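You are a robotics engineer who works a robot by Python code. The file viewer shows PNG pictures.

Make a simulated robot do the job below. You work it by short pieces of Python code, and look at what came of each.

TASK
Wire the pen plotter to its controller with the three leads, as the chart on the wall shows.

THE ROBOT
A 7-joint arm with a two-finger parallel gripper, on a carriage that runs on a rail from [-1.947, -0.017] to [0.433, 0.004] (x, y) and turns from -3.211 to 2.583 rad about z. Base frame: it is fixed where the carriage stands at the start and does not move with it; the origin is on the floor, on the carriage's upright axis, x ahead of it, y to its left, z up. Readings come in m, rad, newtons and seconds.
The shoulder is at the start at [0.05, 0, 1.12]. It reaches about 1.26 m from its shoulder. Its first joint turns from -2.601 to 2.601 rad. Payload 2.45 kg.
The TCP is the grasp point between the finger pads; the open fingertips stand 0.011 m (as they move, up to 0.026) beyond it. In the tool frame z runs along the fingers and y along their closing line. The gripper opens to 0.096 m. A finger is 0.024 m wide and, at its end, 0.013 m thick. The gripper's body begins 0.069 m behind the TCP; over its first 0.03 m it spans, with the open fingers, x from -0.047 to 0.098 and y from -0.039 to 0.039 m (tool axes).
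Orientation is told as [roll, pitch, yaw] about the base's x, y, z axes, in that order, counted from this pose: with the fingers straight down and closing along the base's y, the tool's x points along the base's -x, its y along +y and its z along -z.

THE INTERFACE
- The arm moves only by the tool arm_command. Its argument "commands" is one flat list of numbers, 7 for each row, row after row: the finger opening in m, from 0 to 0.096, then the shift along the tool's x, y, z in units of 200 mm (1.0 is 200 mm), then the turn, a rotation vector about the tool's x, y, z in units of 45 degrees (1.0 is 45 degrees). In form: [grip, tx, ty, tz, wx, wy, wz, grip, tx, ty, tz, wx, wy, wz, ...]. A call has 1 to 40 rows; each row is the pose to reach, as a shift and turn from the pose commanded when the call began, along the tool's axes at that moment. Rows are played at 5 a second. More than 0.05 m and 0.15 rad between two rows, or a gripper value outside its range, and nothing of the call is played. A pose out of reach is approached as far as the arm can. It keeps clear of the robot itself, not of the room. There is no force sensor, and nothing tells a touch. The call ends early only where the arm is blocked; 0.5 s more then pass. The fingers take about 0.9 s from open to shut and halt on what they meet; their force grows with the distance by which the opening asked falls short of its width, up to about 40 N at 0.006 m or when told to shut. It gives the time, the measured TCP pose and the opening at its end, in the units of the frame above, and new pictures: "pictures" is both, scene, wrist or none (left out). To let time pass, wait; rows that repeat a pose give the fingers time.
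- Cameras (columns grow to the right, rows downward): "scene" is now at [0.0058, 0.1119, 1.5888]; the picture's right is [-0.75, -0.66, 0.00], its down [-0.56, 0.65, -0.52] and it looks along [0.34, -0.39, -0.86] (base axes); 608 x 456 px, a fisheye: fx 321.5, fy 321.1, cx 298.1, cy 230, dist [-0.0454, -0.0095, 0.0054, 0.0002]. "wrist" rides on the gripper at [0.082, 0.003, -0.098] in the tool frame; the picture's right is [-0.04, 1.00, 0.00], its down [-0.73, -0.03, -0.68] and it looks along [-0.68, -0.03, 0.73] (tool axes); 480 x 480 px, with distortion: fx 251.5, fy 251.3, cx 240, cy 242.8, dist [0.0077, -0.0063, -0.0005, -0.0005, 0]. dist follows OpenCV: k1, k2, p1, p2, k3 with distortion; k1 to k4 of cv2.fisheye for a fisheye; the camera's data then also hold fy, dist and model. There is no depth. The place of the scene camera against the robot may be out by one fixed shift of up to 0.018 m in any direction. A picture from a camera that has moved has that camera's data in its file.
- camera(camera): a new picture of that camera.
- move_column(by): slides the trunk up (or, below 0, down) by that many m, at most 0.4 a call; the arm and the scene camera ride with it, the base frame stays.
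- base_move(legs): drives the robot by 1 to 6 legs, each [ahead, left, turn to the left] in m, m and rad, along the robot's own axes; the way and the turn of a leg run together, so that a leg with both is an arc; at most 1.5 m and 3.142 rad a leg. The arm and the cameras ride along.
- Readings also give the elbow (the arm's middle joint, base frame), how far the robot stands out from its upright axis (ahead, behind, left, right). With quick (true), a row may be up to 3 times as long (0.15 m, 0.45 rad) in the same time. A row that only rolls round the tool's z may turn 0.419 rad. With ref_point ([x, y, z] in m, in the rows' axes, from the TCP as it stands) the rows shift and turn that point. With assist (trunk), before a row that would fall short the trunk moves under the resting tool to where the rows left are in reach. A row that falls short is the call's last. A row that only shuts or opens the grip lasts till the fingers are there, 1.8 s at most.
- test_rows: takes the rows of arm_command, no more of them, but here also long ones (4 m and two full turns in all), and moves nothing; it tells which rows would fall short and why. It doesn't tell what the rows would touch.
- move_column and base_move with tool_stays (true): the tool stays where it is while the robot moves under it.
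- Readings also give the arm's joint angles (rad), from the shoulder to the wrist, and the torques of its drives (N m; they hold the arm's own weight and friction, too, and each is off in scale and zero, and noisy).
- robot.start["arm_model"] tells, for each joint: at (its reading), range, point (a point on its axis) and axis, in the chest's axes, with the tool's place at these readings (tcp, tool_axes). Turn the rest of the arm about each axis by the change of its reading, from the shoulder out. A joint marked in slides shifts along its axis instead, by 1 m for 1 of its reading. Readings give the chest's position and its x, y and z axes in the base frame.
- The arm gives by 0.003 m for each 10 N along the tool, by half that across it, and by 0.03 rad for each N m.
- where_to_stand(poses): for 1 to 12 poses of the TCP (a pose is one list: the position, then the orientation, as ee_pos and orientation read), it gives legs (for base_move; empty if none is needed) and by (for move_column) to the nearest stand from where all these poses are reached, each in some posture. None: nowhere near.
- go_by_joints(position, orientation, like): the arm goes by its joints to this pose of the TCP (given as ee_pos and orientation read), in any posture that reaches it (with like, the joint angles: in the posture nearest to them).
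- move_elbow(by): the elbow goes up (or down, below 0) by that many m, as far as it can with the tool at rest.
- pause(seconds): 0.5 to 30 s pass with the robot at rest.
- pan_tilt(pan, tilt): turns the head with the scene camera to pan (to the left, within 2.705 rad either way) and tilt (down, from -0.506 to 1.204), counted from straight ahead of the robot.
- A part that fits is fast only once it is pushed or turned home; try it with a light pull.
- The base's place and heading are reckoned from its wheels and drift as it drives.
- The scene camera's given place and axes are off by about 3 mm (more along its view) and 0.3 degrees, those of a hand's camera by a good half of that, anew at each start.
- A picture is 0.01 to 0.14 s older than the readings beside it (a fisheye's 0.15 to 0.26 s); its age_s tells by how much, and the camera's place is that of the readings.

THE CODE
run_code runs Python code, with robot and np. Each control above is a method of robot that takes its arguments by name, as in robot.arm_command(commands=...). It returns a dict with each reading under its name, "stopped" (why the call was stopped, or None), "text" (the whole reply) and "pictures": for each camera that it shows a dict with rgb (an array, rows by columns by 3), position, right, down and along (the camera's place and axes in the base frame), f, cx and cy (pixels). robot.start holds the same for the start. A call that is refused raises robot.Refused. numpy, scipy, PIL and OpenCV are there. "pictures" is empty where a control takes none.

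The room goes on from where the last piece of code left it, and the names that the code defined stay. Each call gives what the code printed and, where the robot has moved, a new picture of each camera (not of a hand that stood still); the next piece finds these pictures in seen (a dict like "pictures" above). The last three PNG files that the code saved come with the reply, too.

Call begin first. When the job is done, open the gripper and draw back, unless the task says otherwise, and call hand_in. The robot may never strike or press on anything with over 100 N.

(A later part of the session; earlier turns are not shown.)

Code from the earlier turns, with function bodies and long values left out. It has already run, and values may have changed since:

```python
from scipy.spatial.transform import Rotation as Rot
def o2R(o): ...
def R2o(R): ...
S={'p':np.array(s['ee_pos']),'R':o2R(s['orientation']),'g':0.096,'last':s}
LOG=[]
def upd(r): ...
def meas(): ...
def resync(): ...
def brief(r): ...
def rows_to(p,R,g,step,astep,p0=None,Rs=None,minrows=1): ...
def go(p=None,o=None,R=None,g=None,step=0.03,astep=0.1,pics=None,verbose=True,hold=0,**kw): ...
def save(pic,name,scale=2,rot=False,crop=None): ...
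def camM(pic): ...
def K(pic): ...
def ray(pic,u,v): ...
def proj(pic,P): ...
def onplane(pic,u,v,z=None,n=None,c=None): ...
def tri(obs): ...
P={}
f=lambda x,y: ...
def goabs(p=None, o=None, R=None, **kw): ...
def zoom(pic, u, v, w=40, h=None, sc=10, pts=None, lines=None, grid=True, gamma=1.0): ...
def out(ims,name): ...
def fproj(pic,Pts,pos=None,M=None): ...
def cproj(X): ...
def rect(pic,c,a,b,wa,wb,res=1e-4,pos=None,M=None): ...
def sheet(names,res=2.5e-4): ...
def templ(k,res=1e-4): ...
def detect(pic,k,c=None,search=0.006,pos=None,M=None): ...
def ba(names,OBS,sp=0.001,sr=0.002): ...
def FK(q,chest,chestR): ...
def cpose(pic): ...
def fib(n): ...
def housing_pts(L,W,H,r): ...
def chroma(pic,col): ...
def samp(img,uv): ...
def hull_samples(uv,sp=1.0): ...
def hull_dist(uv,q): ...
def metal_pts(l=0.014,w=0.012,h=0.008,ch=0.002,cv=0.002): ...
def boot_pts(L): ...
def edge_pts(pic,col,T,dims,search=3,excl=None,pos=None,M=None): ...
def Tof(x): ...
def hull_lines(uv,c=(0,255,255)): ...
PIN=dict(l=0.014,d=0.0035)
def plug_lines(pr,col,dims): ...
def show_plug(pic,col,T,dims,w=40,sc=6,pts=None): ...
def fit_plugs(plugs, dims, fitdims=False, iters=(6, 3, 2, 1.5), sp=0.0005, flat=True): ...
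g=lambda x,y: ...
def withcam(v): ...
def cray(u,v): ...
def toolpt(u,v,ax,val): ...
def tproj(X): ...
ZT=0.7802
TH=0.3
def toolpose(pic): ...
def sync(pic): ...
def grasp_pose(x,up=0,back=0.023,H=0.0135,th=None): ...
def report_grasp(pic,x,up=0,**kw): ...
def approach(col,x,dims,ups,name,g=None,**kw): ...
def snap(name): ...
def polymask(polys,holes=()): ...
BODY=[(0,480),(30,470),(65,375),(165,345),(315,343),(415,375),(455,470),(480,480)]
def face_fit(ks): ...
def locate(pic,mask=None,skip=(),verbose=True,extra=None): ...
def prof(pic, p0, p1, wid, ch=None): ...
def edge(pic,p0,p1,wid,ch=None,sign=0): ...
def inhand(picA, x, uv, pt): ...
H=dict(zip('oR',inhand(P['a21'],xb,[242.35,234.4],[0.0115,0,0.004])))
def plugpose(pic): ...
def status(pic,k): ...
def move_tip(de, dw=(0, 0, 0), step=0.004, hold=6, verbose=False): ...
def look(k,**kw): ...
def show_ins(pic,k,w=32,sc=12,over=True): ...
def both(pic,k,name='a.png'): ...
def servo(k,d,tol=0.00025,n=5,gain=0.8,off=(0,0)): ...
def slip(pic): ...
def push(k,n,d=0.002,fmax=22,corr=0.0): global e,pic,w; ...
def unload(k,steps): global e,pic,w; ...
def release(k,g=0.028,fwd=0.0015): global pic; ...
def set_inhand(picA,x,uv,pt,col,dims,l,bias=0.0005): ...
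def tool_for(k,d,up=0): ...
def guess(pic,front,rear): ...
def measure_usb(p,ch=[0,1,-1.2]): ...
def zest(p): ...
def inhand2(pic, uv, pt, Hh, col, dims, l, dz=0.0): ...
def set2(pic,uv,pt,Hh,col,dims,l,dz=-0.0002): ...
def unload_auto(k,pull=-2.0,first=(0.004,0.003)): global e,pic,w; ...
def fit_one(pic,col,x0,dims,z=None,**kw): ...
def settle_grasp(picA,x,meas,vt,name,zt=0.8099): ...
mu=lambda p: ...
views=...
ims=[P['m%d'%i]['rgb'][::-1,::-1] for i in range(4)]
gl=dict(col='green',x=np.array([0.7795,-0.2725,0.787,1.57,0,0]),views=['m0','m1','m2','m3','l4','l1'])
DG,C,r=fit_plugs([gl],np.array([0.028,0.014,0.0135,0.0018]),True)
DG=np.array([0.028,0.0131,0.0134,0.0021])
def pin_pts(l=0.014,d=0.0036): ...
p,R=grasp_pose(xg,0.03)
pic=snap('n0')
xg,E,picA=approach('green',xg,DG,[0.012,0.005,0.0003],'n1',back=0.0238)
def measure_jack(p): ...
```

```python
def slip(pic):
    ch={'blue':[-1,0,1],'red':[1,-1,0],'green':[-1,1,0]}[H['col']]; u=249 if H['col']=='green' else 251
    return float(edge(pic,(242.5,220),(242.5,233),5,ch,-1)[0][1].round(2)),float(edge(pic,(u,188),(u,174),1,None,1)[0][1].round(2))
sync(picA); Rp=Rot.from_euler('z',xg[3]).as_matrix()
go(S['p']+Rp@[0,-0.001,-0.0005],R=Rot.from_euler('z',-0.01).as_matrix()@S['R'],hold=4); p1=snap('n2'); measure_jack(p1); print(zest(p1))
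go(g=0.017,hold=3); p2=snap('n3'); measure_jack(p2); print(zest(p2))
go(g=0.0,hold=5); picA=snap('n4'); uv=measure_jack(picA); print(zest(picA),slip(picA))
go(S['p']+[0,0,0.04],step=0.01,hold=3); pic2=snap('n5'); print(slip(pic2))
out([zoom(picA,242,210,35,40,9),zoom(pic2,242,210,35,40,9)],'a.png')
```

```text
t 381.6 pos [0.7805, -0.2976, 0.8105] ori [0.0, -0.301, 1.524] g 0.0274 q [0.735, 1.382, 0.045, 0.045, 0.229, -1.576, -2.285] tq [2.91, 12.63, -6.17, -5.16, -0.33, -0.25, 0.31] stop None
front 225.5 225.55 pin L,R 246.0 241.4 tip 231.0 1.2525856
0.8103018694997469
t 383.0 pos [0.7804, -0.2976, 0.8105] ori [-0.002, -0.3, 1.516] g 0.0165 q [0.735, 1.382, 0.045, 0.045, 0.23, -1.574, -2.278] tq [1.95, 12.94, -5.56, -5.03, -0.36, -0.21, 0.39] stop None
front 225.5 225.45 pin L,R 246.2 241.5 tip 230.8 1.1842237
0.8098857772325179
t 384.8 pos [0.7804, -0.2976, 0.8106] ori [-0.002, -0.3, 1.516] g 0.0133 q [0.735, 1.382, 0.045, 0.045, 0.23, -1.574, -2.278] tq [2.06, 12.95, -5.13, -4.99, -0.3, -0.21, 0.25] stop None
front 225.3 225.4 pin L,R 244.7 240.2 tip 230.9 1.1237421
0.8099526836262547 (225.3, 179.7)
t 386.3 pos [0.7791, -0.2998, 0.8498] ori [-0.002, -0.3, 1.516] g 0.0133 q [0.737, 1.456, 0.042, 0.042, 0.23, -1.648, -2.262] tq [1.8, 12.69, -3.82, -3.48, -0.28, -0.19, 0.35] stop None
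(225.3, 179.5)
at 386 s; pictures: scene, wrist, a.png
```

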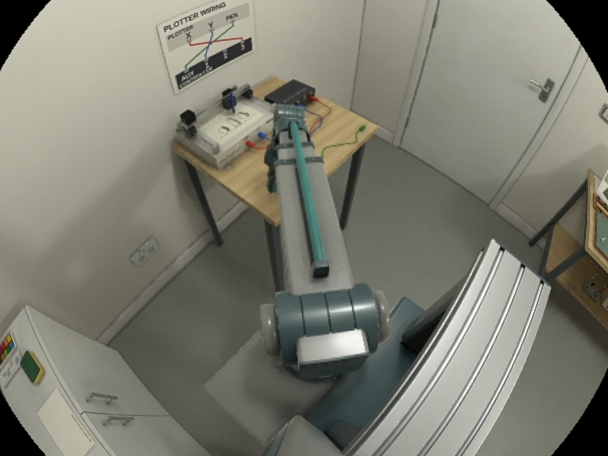

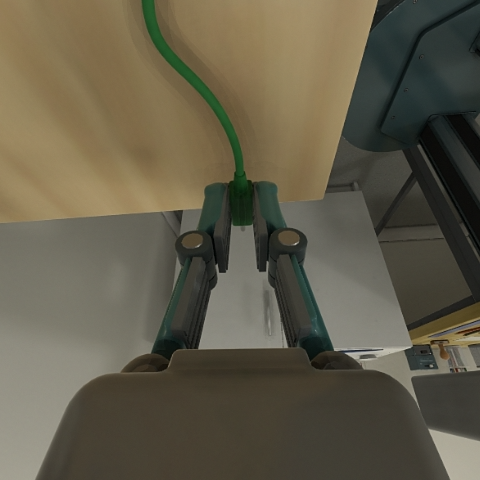

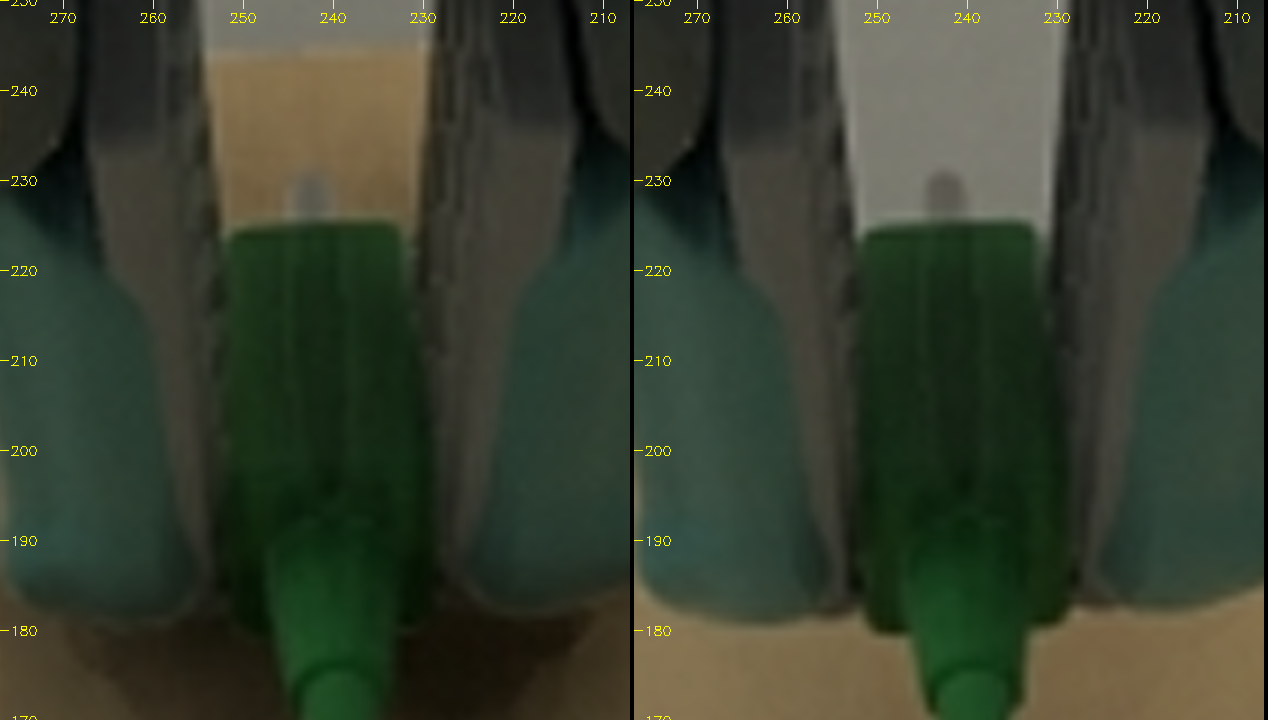

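```python
set2(picA,(242.45,231.1),[0.014,0,0.001],0.0135,'green',DG,0.014,dz=0)
sync(pic2)
go([0.83,-0.33,0.90],[0,-TH,1.15],step=0.015,astep=0.06)
go([0.89,-0.42,0.905],[0,-TH,0.55],step=0.015,astep=0.06)
go([0.935,-0.51,0.89],[0,-TH,0.05],step=0.012,astep=0.06)
p,R=tool_for('PEN',-0.018,0.004); go(p,R=R,step=0.012,astep=0.06,hold=5)
pic,e,w=look('PEN',verbose=True); print(slip(pic)); save(pic,'b.png',rot=True); both(pic,'PEN')
```

```text
in tool [-0.0146  0.0001  0.0286]
t 388.3 pos [0.8289, -0.3267, 0.8974] ori [0.0, -0.302, 1.153] g 0.0133 q [0.735, 1.545, 0.058, 0.058, 0.286, -1.641, -1.887] tq [2.29, 13.88, -0.69, -1.37, -0.21, 0.05, 0.25] stop None
t 391.0 pos [0.8909, -0.42, 0.905] ori [0.002, -0.306, 0.555] g 0.0133 q [0.778, 1.557, 0.093, 0.093, 0.298, -1.491, -1.351] tq [1.45, 15.93, 0.1, -1.65, -0.34, 0.21, 0.34] stop None
t 393.3 pos [0.9373, -0.5081, 0.8875] ori [0.0, -0.306, 0.052] g 0.0133 q [0.799, 1.536, 0.126, 0.126, 0.237, -1.339, -0.892] tq [1.88, 17.61, -1.1, -1.64, -0.35, 0.46, 0.23] stop None
t 395.5 pos [0.9524, -0.513, 0.8366] ori [0.008, -0.301, 0.015] g 0.0133 q [0.787, 1.464, 0.136, 0.136, 0.232, -1.267, -0.857] tq [2.69, 18.74, -3.17, -3.12, -0.35, 0.3, 0.21] stop None
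  loc ['t4', 'lX', 'lY', 'lE', 'PEN', 'lA', 'lU', 'lXx', 'l1', 'AUX'] rms px 0.09 d [ 0.22  0.03 -0.37  0.18 -0.13 -0.64]
  tip (in,left,up) mm [-16.9    2.93   2.34] rot mrad [ 7.5 -0.1  6. ]
(225.4, 179.5)
at 396 s; pictures: scene, wrist, b.png, a.png
```

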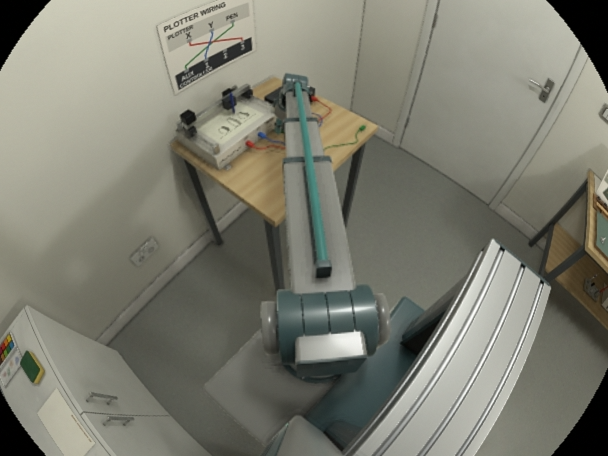

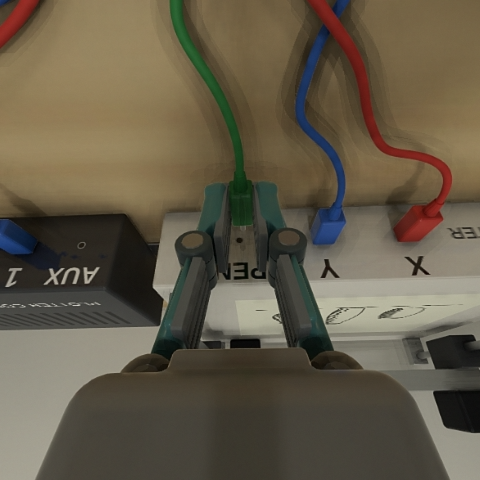

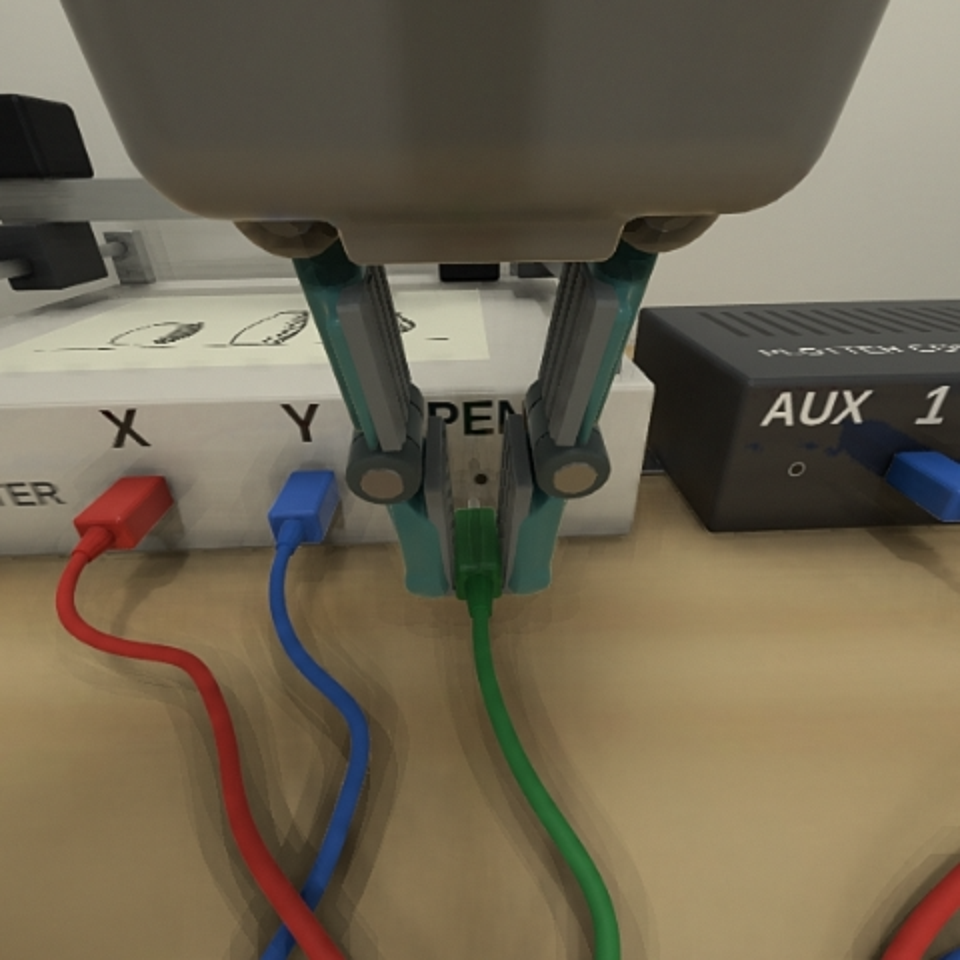

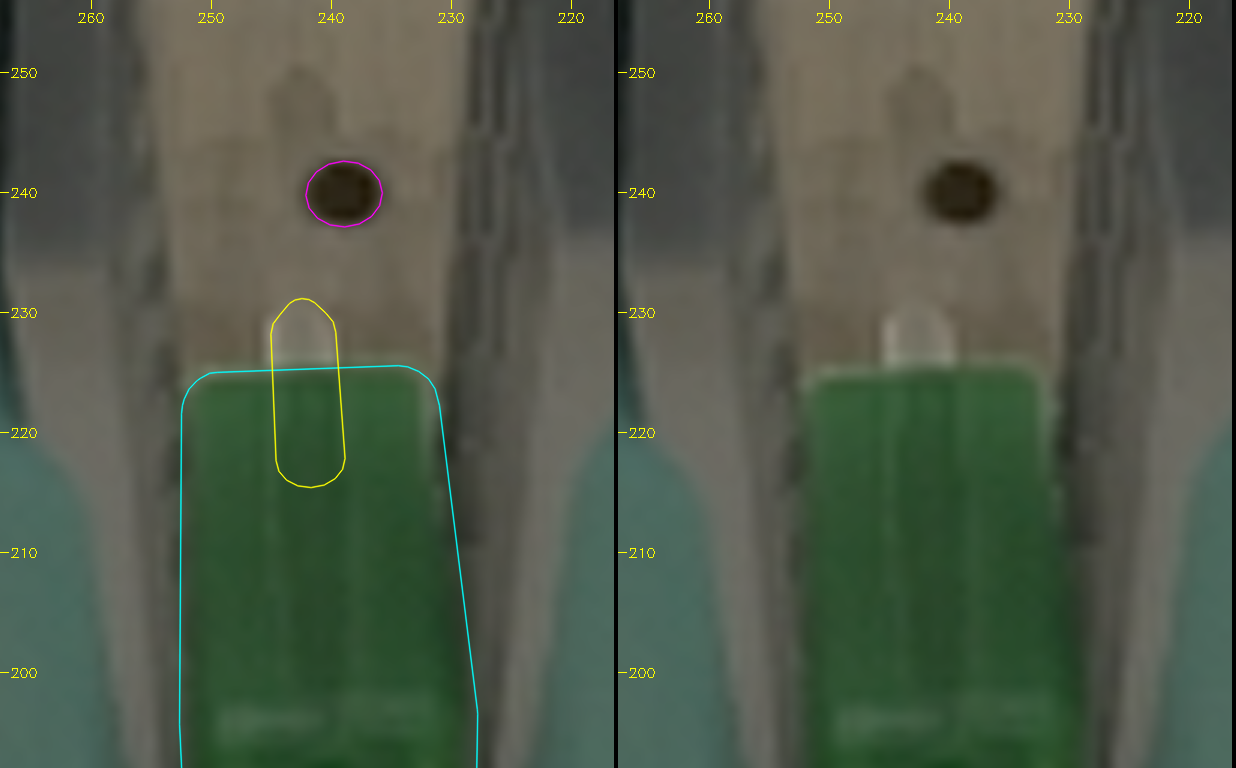

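```python
M13=polymask([BODY,[(198,180),(284,178),(293,225),(314,230),(315,260),(340,352),(145,352),(168,260),(168,232),(192,226)]],[[(231,236),(252,236),(256,275),(264,280),(276,343),(207,343),(219,282),(227,275)]])
H['loc']=dict(mask=M13)
move_tip(np.array([-0.007,0,0])-e,-w+[0,-0.004,0]); pic,e,w=look('PEN',verbose=True)
move_tip(np.array([-0.0035,0,0])-e); pic,e,w=look('PEN',verbose=True)
pic,e,w=servo('PEN',-0.0015,tol=0.00025,n=6,gain=0.7)
both(pic,'PEN'); print(S['last']['joint torques'])
```

```text
loc ['lX', 'lY', 'lE', 'lA', 'lU', 'lXx', 'l1', 'AUX'] rms px 0.08 d [-0.08  0.11  0.45  0.35 -0.33  0.4 ]
  tip (in,left,up) mm [-6.67 -1.77 -0.31] rot mrad [ 0.7 -8.6 -1.7]
  loc ['lX', 'lY', 'lE', 'lA', 'lU', 'lXx', 'AUX'] rms px 0.08 d [ 0.83 -0.21 -1.13  0.79 -0.18  0.86]
  tip (in,left,up) mm [-3.19  1.1   0.25] rot mrad [ 0.7 -6.5 -1.9]
  tip (in,left,up) mm [-3.19  1.1   0.25] rot mrad [ 0.7 -6.5 -1.9]
  tip (in,left,up) mm [-2.14 -0.07  0.84] rot mrad [ 0.9 -6.8 -1.5]
  tip (in,left,up) mm [-2.73  0.72  0.78] rot mrad [ 0.7 -9.  -1.8]
  tip (in,left,up) mm [-1.32  0.59 -0.29] rot mrad [ 0.8 -6.5 -1.3]
  tip (in,left,up) mm [-1.13 -0.54  0.27] rot mrad [ 0.4 -8.5 -2.4]
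  tip (in,left,up) mm [-1.94 -1.24 -0.78] rot mrad [ 0.8 -6.2 -1.2]
  tip (in,left,up) mm [-1.1  -0.52  0.06] rot mrad [ 0.7 -6.7 -1.5]
[1.89, 18.5, -3.87, -3.31, -0.26, 0.47, 0.33]
at 408 s; pictures: scene, wrist, a.png
```

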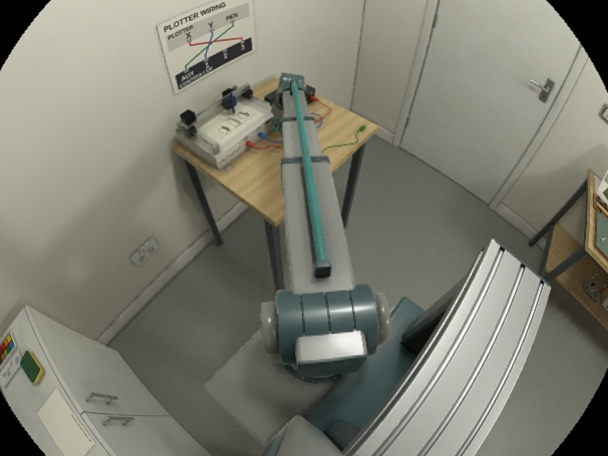

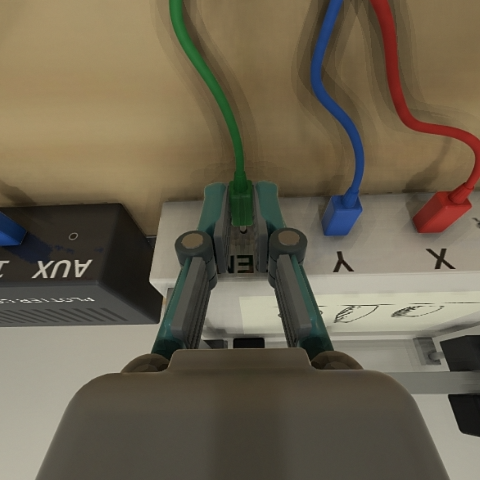

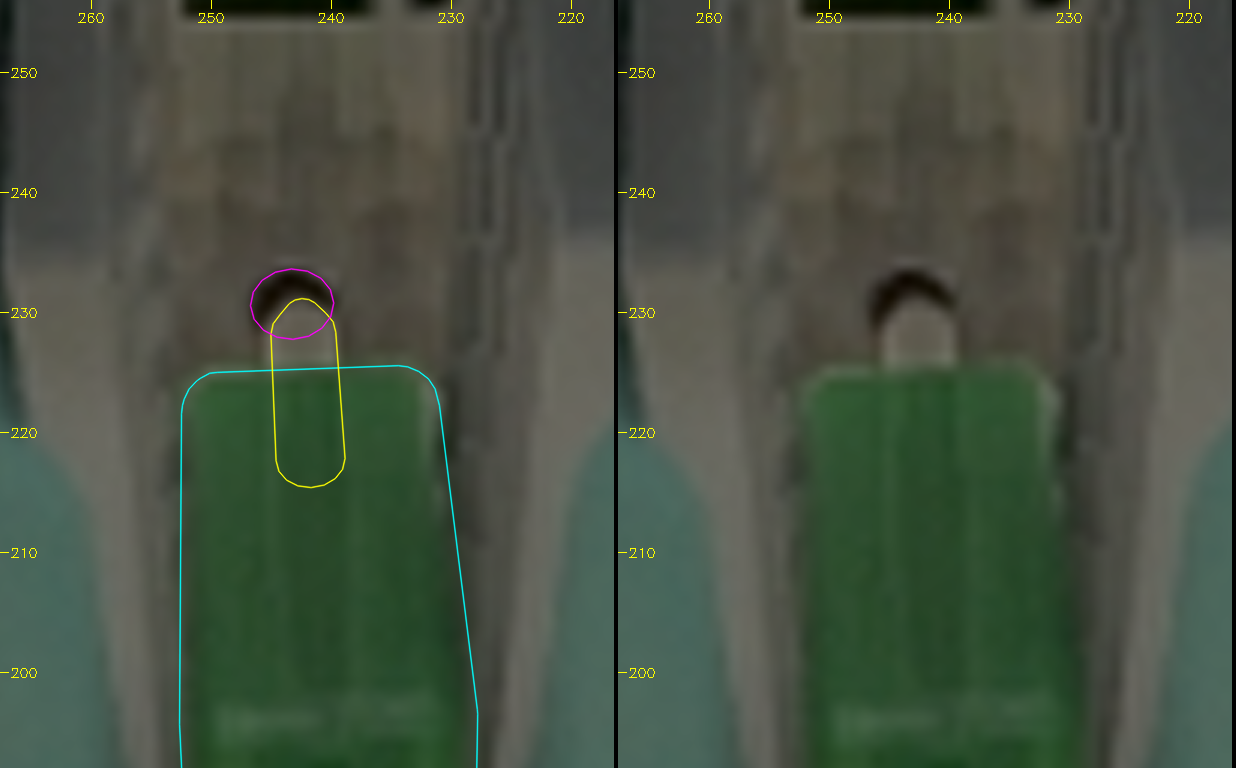

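```python
TQ0=np.array([2.1,18.3,-3.4,-3.1,-0.33,0.36,0.3])
push('PEN',1,d=0.0015,fmax=5,corr=0.5)
push('PEN',3,d=0.0015,fmax=5,corr=0.3)
both(pic,'PEN')
```

```text
tip (in,left,up) mm [-1.1  -0.52  0.06] rot mrad [ 0.7 -6.7 -1.5]
  tip (in,left,up) mm [-0.25  0.12 -0.25] rot mrad [ 0.7 -7.1 -1.7]
   adv 0.84  F~0.2 (225.3, 179.6) [ 2.47 18.99 -2.86 -2.77 -0.29  0.39  0.3 ] 0.0133
  tip (in,left,up) mm [-0.25  0.12 -0.25] rot mrad [ 0.7 -7.1 -1.7]
  tip (in,left,up) mm [ 1.78  0.42 -0.45] rot mrad [ 0.5 -7.1 -1.8]
   adv 2.03  F~0.1 (225.2, 179.6) [ 2.09 17.83 -3.16 -3.03 -0.35  0.35  0.25] 0.0133
  tip (in,left,up) mm [ 2.68 -0.01 -0.35] rot mrad [-1.9 -8.8 -4.7]
   adv 0.90  F~2.3 (225.3, 179.6) [ 1.31 16.24 -2.62 -3.26 -0.01 -0.09  0.14] 0.0133
  tip (in,left,up) mm [ 3.82 -0.03 -0.32] rot mrad [-1.6 -8.9 -4.3]
   adv 1.14  F~1.2 (225.3, 179.6) [ 0.61 16.95 -2.63 -3.01 -0.08  0.24  0.2 ] 0.0133
at 415 s; pictures: scene, wrist, a.png
```

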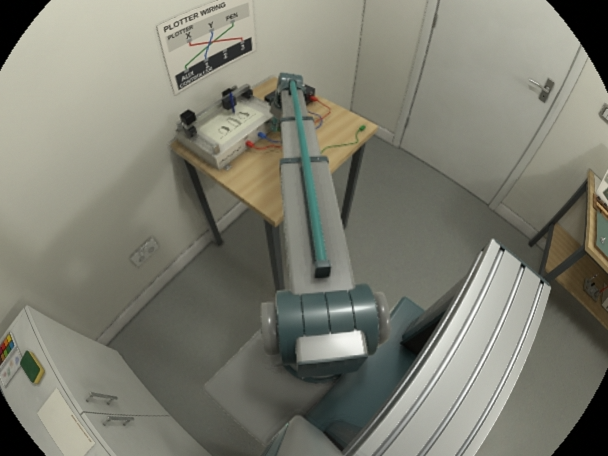

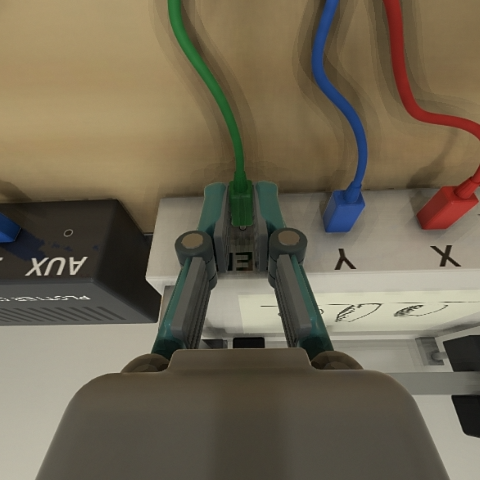

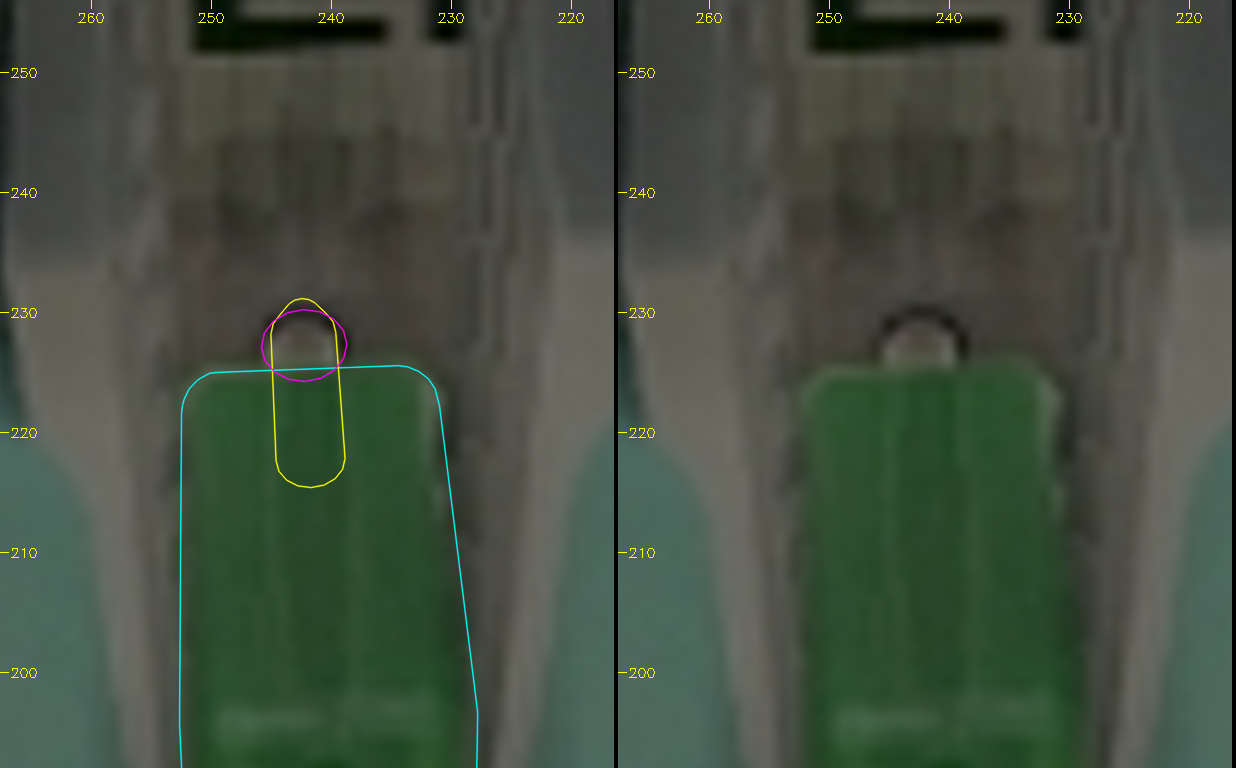

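```python
push('PEN',12,fmax=16)
both(pic,'PEN')
```

```text
tip (in,left,up) mm [ 3.82 -0.03 -0.32] rot mrad [-1.6 -8.9 -4.3]
  tip (in,left,up) mm [ 4.84 -0.04 -0.33] rot mrad [-1.3 -5.  -3.8]
   adv 1.02  F~2.1 (225.4, 179.6) [-0.62 17.9  -2.56 -2.25  0.09  0.64  0.22] 0.0133
  tip (in,left,up) mm [ 7.44 -0.   -0.32] rot mrad [-7.4 -4.9 -3.7]
   adv 2.60  F~2.7 (225.3, 179.6) [-0.57 16.95 -3.21 -2.83  0.28  0.18  0.24] 0.0133
  tip (in,left,up) mm [ 8.44 -0.02 -0.29] rot mrad [-8.  -1.5 -4.8]
   adv 1.00  F~5.0 (225.3, 179.6) [-2.34 18.32 -2.18 -1.06  0.83  0.54  0.24] 0.0133
  tip (in,left,up) mm [ 9.4  -0.   -0.31] rot mrad [-7.4  1.5 -4.4]
   adv 0.97  F~7.0 (225.4, 179.6) [-3.37 18.02 -0.1  -0.17  1.12  1.14  0.28] 0.0133
  tip (in,left,up) mm [ 9.84  0.01 -0.27] rot mrad [-6.9  3.7 -5. ]
   adv 0.44  F~8.5 (225.3, 179.7) [-3.48 19.23  0.57 -0.15  1.45  1.29  0.28] 0.0133
  tip (in,left,up) mm [13.89 -0.01 -0.27] rot mrad [-3.7  4.7 -0.5]
   adv 4.05  F~8.3 (225.1, 179.6) [-1.71 20.38  1.2   1.66  0.93  1.85  0.27] 0.0133
  tip (in,left,up) mm [14.38 -0.04 -0.26] rot mrad [-5.2  2.2 -1.9]
   adv 0.49  F~9.6 (225.1, 179.6) [-3.19 18.14  2.74  1.74  1.27  1.94  0.32] 0.0133
  tip (in,left,up) mm [14.4  -0.05 -0.26] rot mrad [-5.5  2.9 -2.2]
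   adv 0.02  F~9.9 (225.1, 179.6) [-4.41 19.41  3.25  2.56  1.38  1.94  0.18] 0.0133
  tip (in,left,up) mm [14.39 -0.04 -0.33] rot mrad [-5.2  6.8 -2.5]
   adv -0.01  F~12.2 (225.1, 179.6) [-6.14 20.35  5.65  5.08  1.64  2.45  0.17] 0.0133
  tip (in,left,up) mm [14.35 -0.05 -0.37] rot mrad [-4.5 13.8 -2.3]
   adv -0.04  F~18.7 (225.2, 179.6) [-8.33 20.78  8.8   7.53  2.57  3.67  0.16] 0.0133
at 433 s; pictures: scene, wrist, a.png
```

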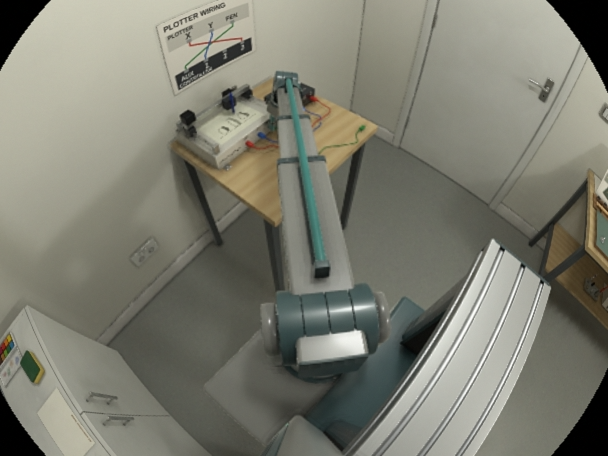

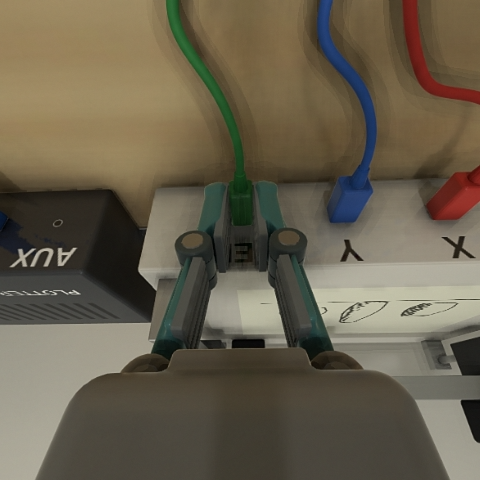

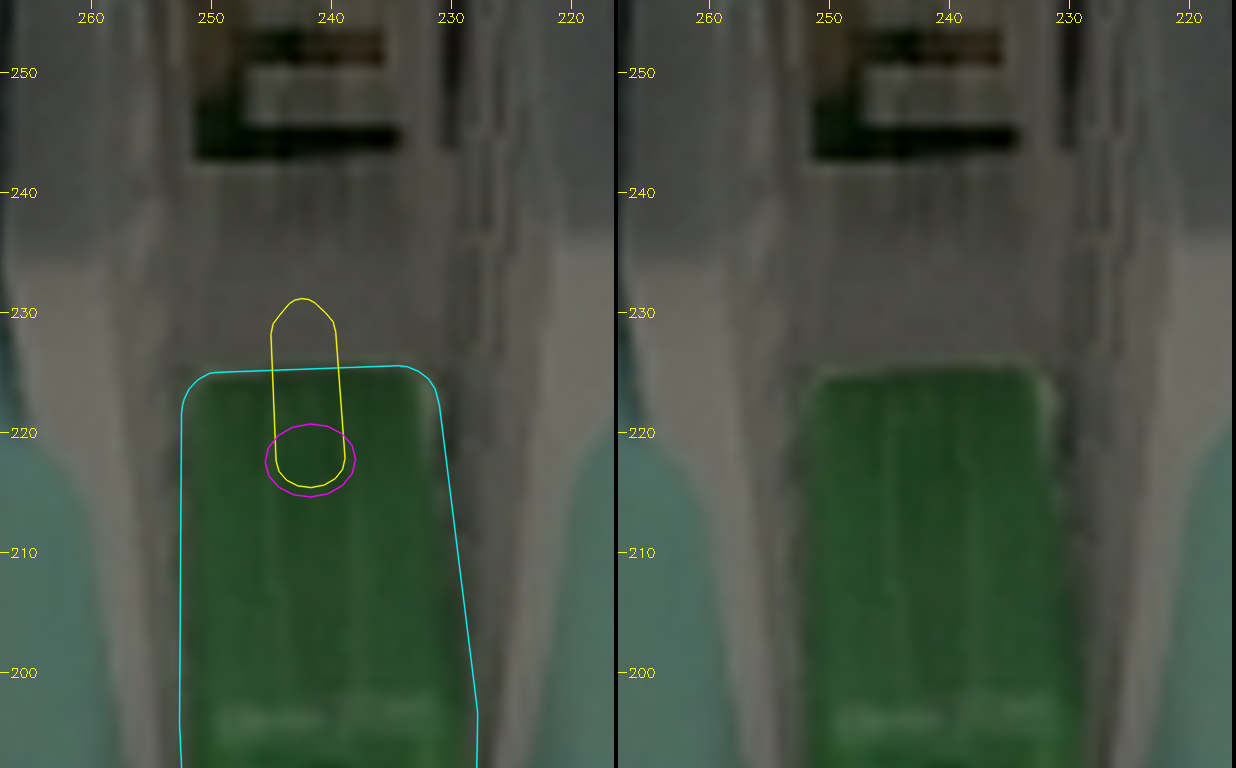

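```python
e_in=e[0]; unload_auto('PEN')
if e[0]>e_in-0.0004:
    release('PEN',g=0.025); LOG.append(('PEN',dict(H)))
    go(g=0.096,hold=3); pic=snap('after5'); save(pic,'a.png',rot=True)
    go([0.84,-0.55,1.10],[0,0.15,0],hold=3); pic=snap('ov5'); save(pic,'b.png',rot=True)
```

```text
tip (in,left,up) mm [14.38 -0.02 -0.31] rot mrad [-6.9  6.3 -4. ]
   Fsigned 11.2 (225.0, 179.6) [-4.83 19.06  2.7   2.8   1.75  2.01  0.18]
  tip (in,left,up) mm [14.36 -0.03 -0.27] rot mrad [-5.9  2.8 -2.3]
   Fsigned 7.8 (225.2, 179.6) [-3.04 19.04  1.27  0.77  1.16  1.48  0.26]
  tip (in,left,up) mm [14.44 -0.02 -0.25] rot mrad [-6.5 -2.  -2.6]
   Fsigned 4.7 (225.2, 179.6) [-0.85 18.15 -1.42 -0.98  0.65  0.94  0.26]
  tip (in,left,up) mm [14.42 -0.   -0.26] rot mrad [-7.  -4.5 -2.7]
   Fsigned 1.5 (225.2, 179.6) [-0.57 17.1  -2.46 -2.96  0.33  0.22  0.28]
  tip (in,left,up) mm [14.38 -0.   -0.25] rot mrad [-5.9 -6.3 -1.4]
   Fsigned -0.2 (225.1, 179.6) [ 0.8  16.71 -3.38 -2.83 -0.11  0.1   0.19]
  tip (in,left,up) mm [14.29 -0.03 -0.24] rot mrad [-7.6 -9.7 -2.5]
   Fsigned -3.9 (225.3, 179.6) [ 1.14 15.77 -7.3  -6.79 -0.36 -0.87  0.22]
t 447.2 pos [0.9846, -0.5149, 0.8312] ori [-0.007, -0.309, 0.011] g 0.0248 q [0.757, 1.463, 0.145, 0.145, 0.222, -1.243, -0.822] tq [2.64, 18.9, -3.92, -3.03, -0.39, 0.36, 0.29] stop None
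t 449.0 pos [0.9752, -0.5154, 0.8617] ori [-0.007, -0.309, 0.011] g 0.0248 q [0.766, 1.503, 0.141, 0.141, 0.22, -1.283, -0.822] tq [1.69, 17.69, -1.72, -2.41, -0.35, 0.3, 0.4] stop None
t 449.9 pos [0.9529, -0.5156, 0.8822] ori [-0.007, -0.309, 0.011] g 0.0248 q [0.789, 1.527, 0.133, 0.133, 0.225, -1.311, -0.838] tq [2.09, 17.96, -0.49, -1.5, -0.39, 0.22, 0.15] stop None
t 451.7 pos [0.9532, -0.5155, 0.8826] ori [-0.003, -0.305, 0.009] g 0.0957 q [0.789, 1.529, 0.134, 0.134, 0.223, -1.318, -0.836] tq [2.21, 17.61, -1.73, -1.99, -0.46, 0.33, 0.24] stop None
t 454.2 pos [0.8394, -0.5502, 1.1019] ori [0.003, 0.151, 0.006] g 0.0957 q [0.836, 1.829, 0.154, 0.154, -0.117, -1.93, -0.881] tq [2.47, 17.81, 8.8, 4.86, -0.7, -0.18, 0.25] stop None
at 454 s; pictures: scene, wrist, a.png, b.png
```

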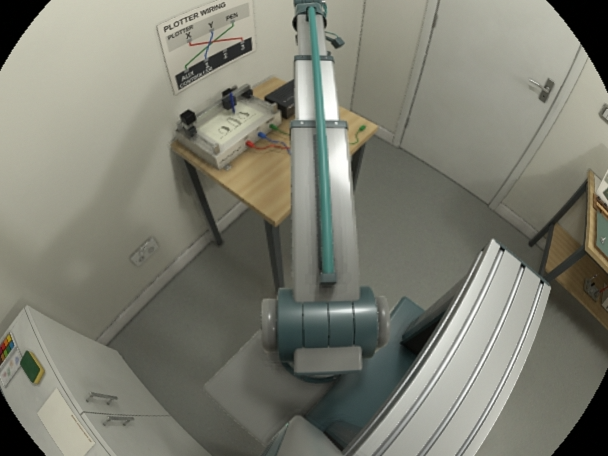

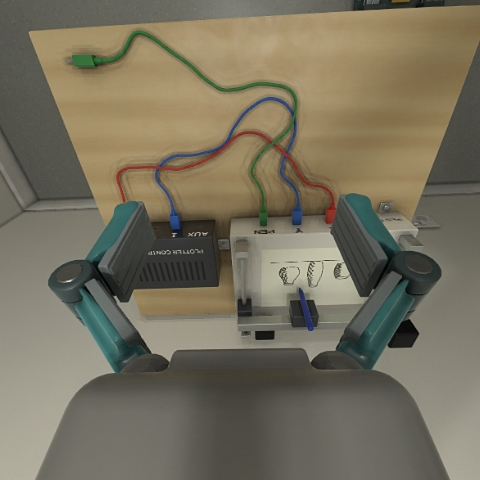

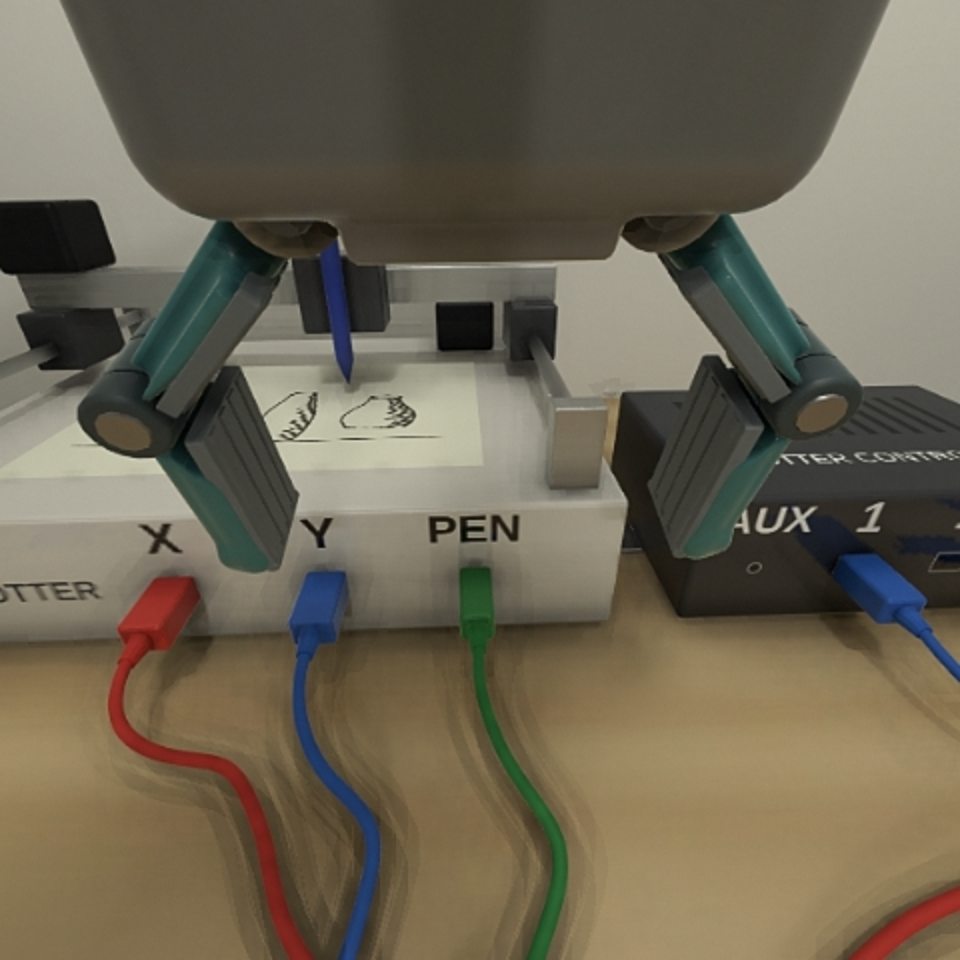

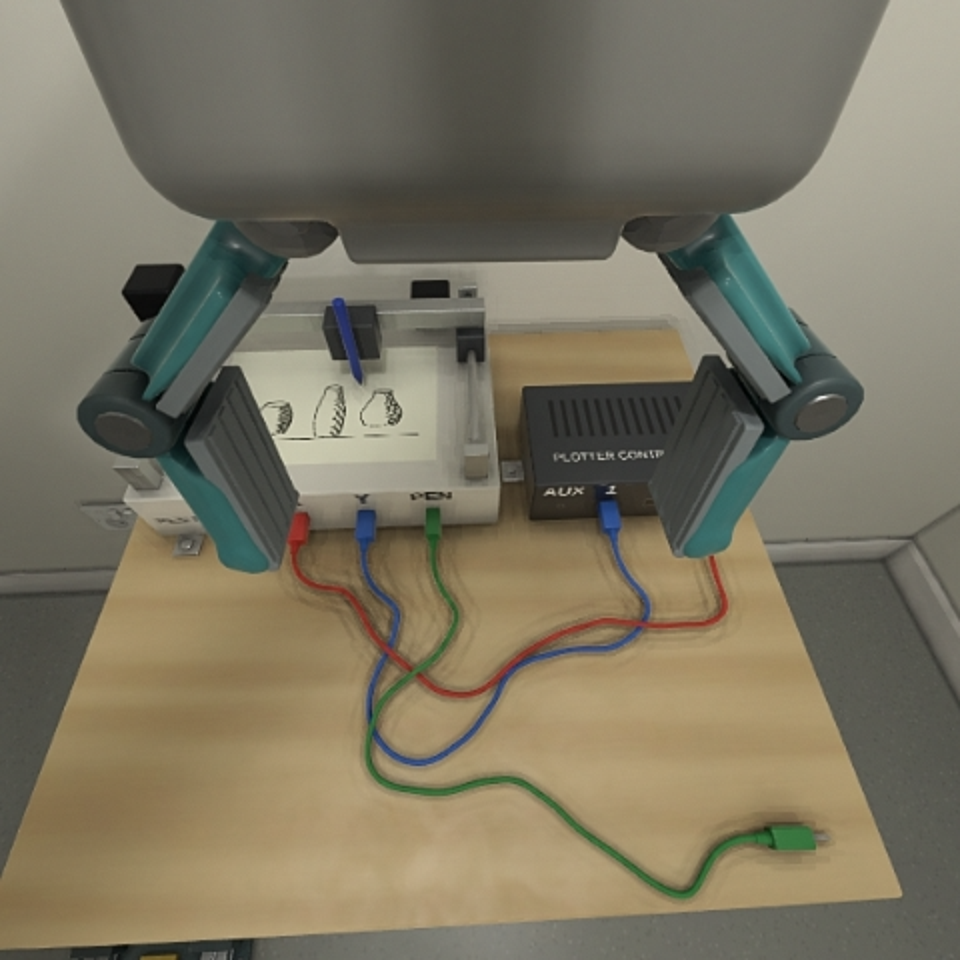

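```python
xg=guess(P['ov5'],(815,839),(770,837)); print(xg)
sync(pic); go([0.78,-0.68,0.96],[0,-0.2,-0.9],g=0.028)
p,R=grasp_pose(xg,0.05); go(p,R=R,hold=4); pic=snap('o0')
xg,E=fit_one(pic,'green',xg,DG,ZT+0.0067,iters=(8,5,3,2,1.5)); report_grasp(pic,xg,0.05)
xg,E,picA=approach('green',xg,DG,[0.022,0.007],'o1',back=0.0238)
out(show_plug(picA,'green',Tof(xg),DG,45,10,E),'a.png')
```

```text
[ 0.7532 -0.7747  0.787  -1.6444  0.      0.    ]
t 456.8 pos [0.7794, -0.6832, 0.9604] ori [-0.004, -0.198, -0.903] g 0.0282 q [1.042, 1.641, 0.147, 0.147, 0.026, -1.443, -0.147] tq [1.83, 18.69, 2.55, 0.49, -0.72, 0.49, 0.37] stop None
t 459.3 pos [0.7574, -0.7535, 0.859] ori [0.0, -0.303, -1.65] g 0.0282 q [1.058, 1.503, 0.166, 0.166, -0.173, -1.253, 0.618] tq [1.96, 18.86, -2.46, -2.68, -0.74, 0.29, 0.33] stop None
plug [ 0.7562 -0.7728  0.7869 -1.6036 -0.     -0.    ] err(a,b,c) mm [-3.3462 -0.736   1.4532] rot [0.0005 0.0004 0.0449]
t 461.0 pos [0.7554, -0.7487, 0.8309] ori [-0.001, -0.301, -1.602] g 0.0282 q [1.061, 1.468, 0.164, 0.164, -0.162, -1.211, 0.572] tq [2.0, 19.22, -3.15, -2.81, -0.77, 0.42, 0.26] stop None
plug [ 0.7564 -0.7718  0.7869 -1.5983  0.     -0.    ] err(a,b,c) mm [-1.4038  1.4058  0.346 ] rot [-0.0002 -0.0003  0.0039]
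t 462.3 pos [0.7557, -0.7465, 0.8189] ori [-0.001, -0.301, -1.602] g 0.0282 q [1.059, 1.45, 0.164, 0.164, -0.164, -1.194, 0.578] tq [1.88, 19.42, -3.63, -4.35, -0.69, 0.58, 0.32] stop None
plug [ 0.7552 -0.7727  0.7869 -1.5997 -0.     -0.    ] err(a,b,c) mm [ 1.7841 -0.002  -1.9717] rot [0.    0.001 0.002]
at 462 s; pictures: scene, wrist, a.png
```

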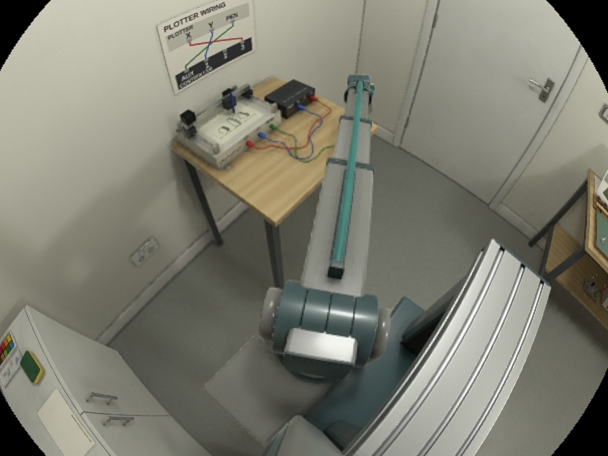

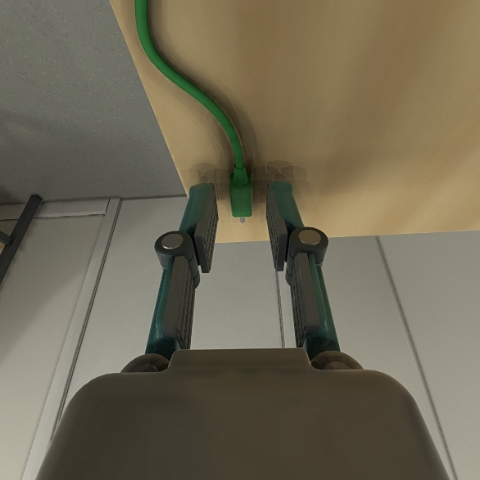

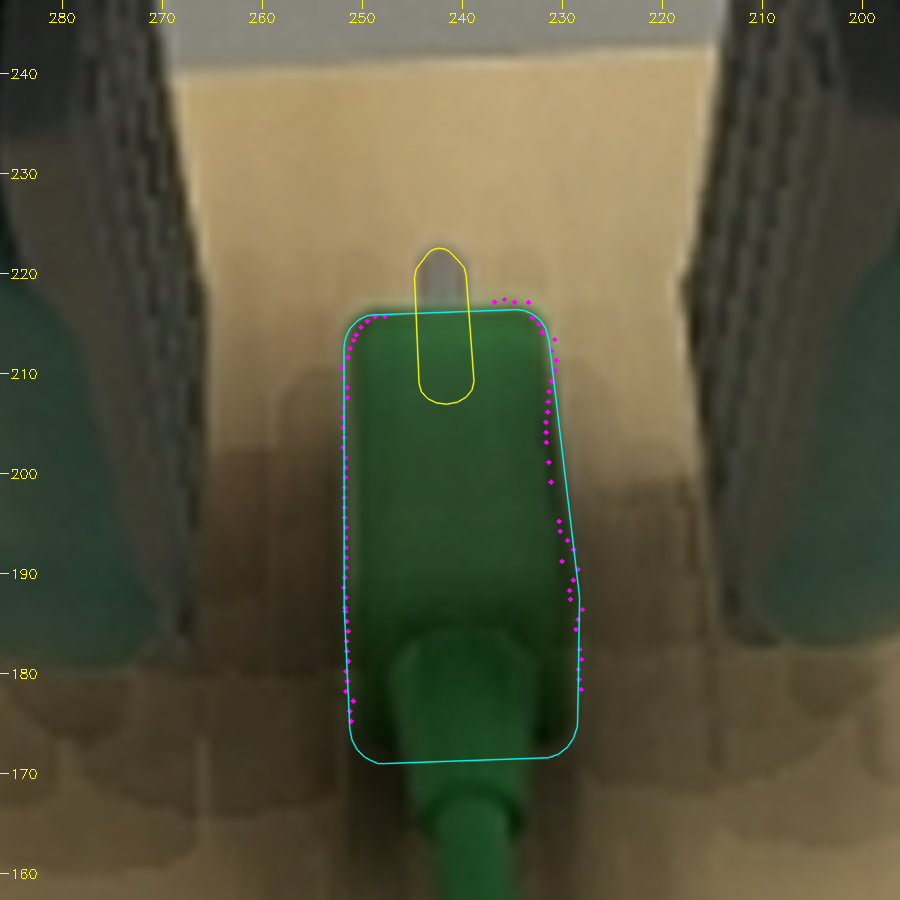

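```python
xg,E,picA=approach('green',xg,DG,[0.0004],'o2',back=0.0243)
picA=settle_grasp(picA,xg,measure_jack,231.8,'o3')
sync(picA); go(g=0.017,hold=3); p2=snap('o4'); measure_jack(p2); print(zest(p2))
go(g=0.0,hold=5); picA=snap('o5'); uv=measure_jack(picA); print(zest(picA),slip(picA))
go(S['p']+[0.005,0,0.04],step=0.01,hold=3); pic2=snap('o6'); print(slip(pic2))
out([zoom(picA,242,210,35,40,9),zoom(pic2,242,210,35,40,9)],'a.png')
```

```text
t 463.4 pos [0.7559, -0.7492, 0.8104] ori [-0.001, -0.301, -1.602] g 0.0282 q [1.059, 1.44, 0.166, 0.166, -0.164, -1.183, 0.578] tq [1.76, 19.3, -4.58, -3.34, -0.79, 0.33, 0.29] stop None
plug [ 0.7556 -0.7728  0.7869 -1.6178 -0.      0.    ] err(a,b,c) mm [-0.2169  0.3281  0.6599] rot [ 0.0004  0.0013 -0.0149]
front 226.9 226.85 pin L,R 245.0 240.6 tip 232.0 1.539246
z 0.8101 uv [242.8 232. ] need a,b,z mm [ 0.5  0.3 -0.2]
t 464.6 pos [0.7558, -0.7491, 0.8104] ori [0.0, -0.301, -1.592] g 0.0171 q [1.061, 1.44, 0.166, 0.166, -0.162, -1.182, 0.569] tq [2.17, 18.88, -4.28, -4.18, -0.73, 0.4, 0.25] stop None
front 226.9 226.9 pin L,R 244.3 239.9 tip 232.2 1.5953476
0.8101609726087889
t 466.4 pos [0.7558, -0.7492, 0.8104] ori [0.0, -0.301, -1.592] g 0.0132 q [1.061, 1.44, 0.166, 0.166, -0.162, -1.182, 0.569] tq [2.09, 19.5, -3.69, -3.7, -0.83, 0.38, 0.37] stop None
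front 227.0 226.95 pin L,R 244.3 240.3 tip 232.1 1.5957139
0.8101609726087889 (227.0, 182.8)
t 468.1 pos [0.7627, -0.7481, 0.8502] ori [0.0, -0.301, -1.592] g 0.0132 q [1.052, 1.492, 0.166, 0.166, -0.161, -1.234, 0.567] tq [2.2, 19.44, -3.14, -2.45, -0.57, 0.41, 0.2] stop None
(227.0, 182.2)
at 468 s; pictures: scene, wrist, a.png
```

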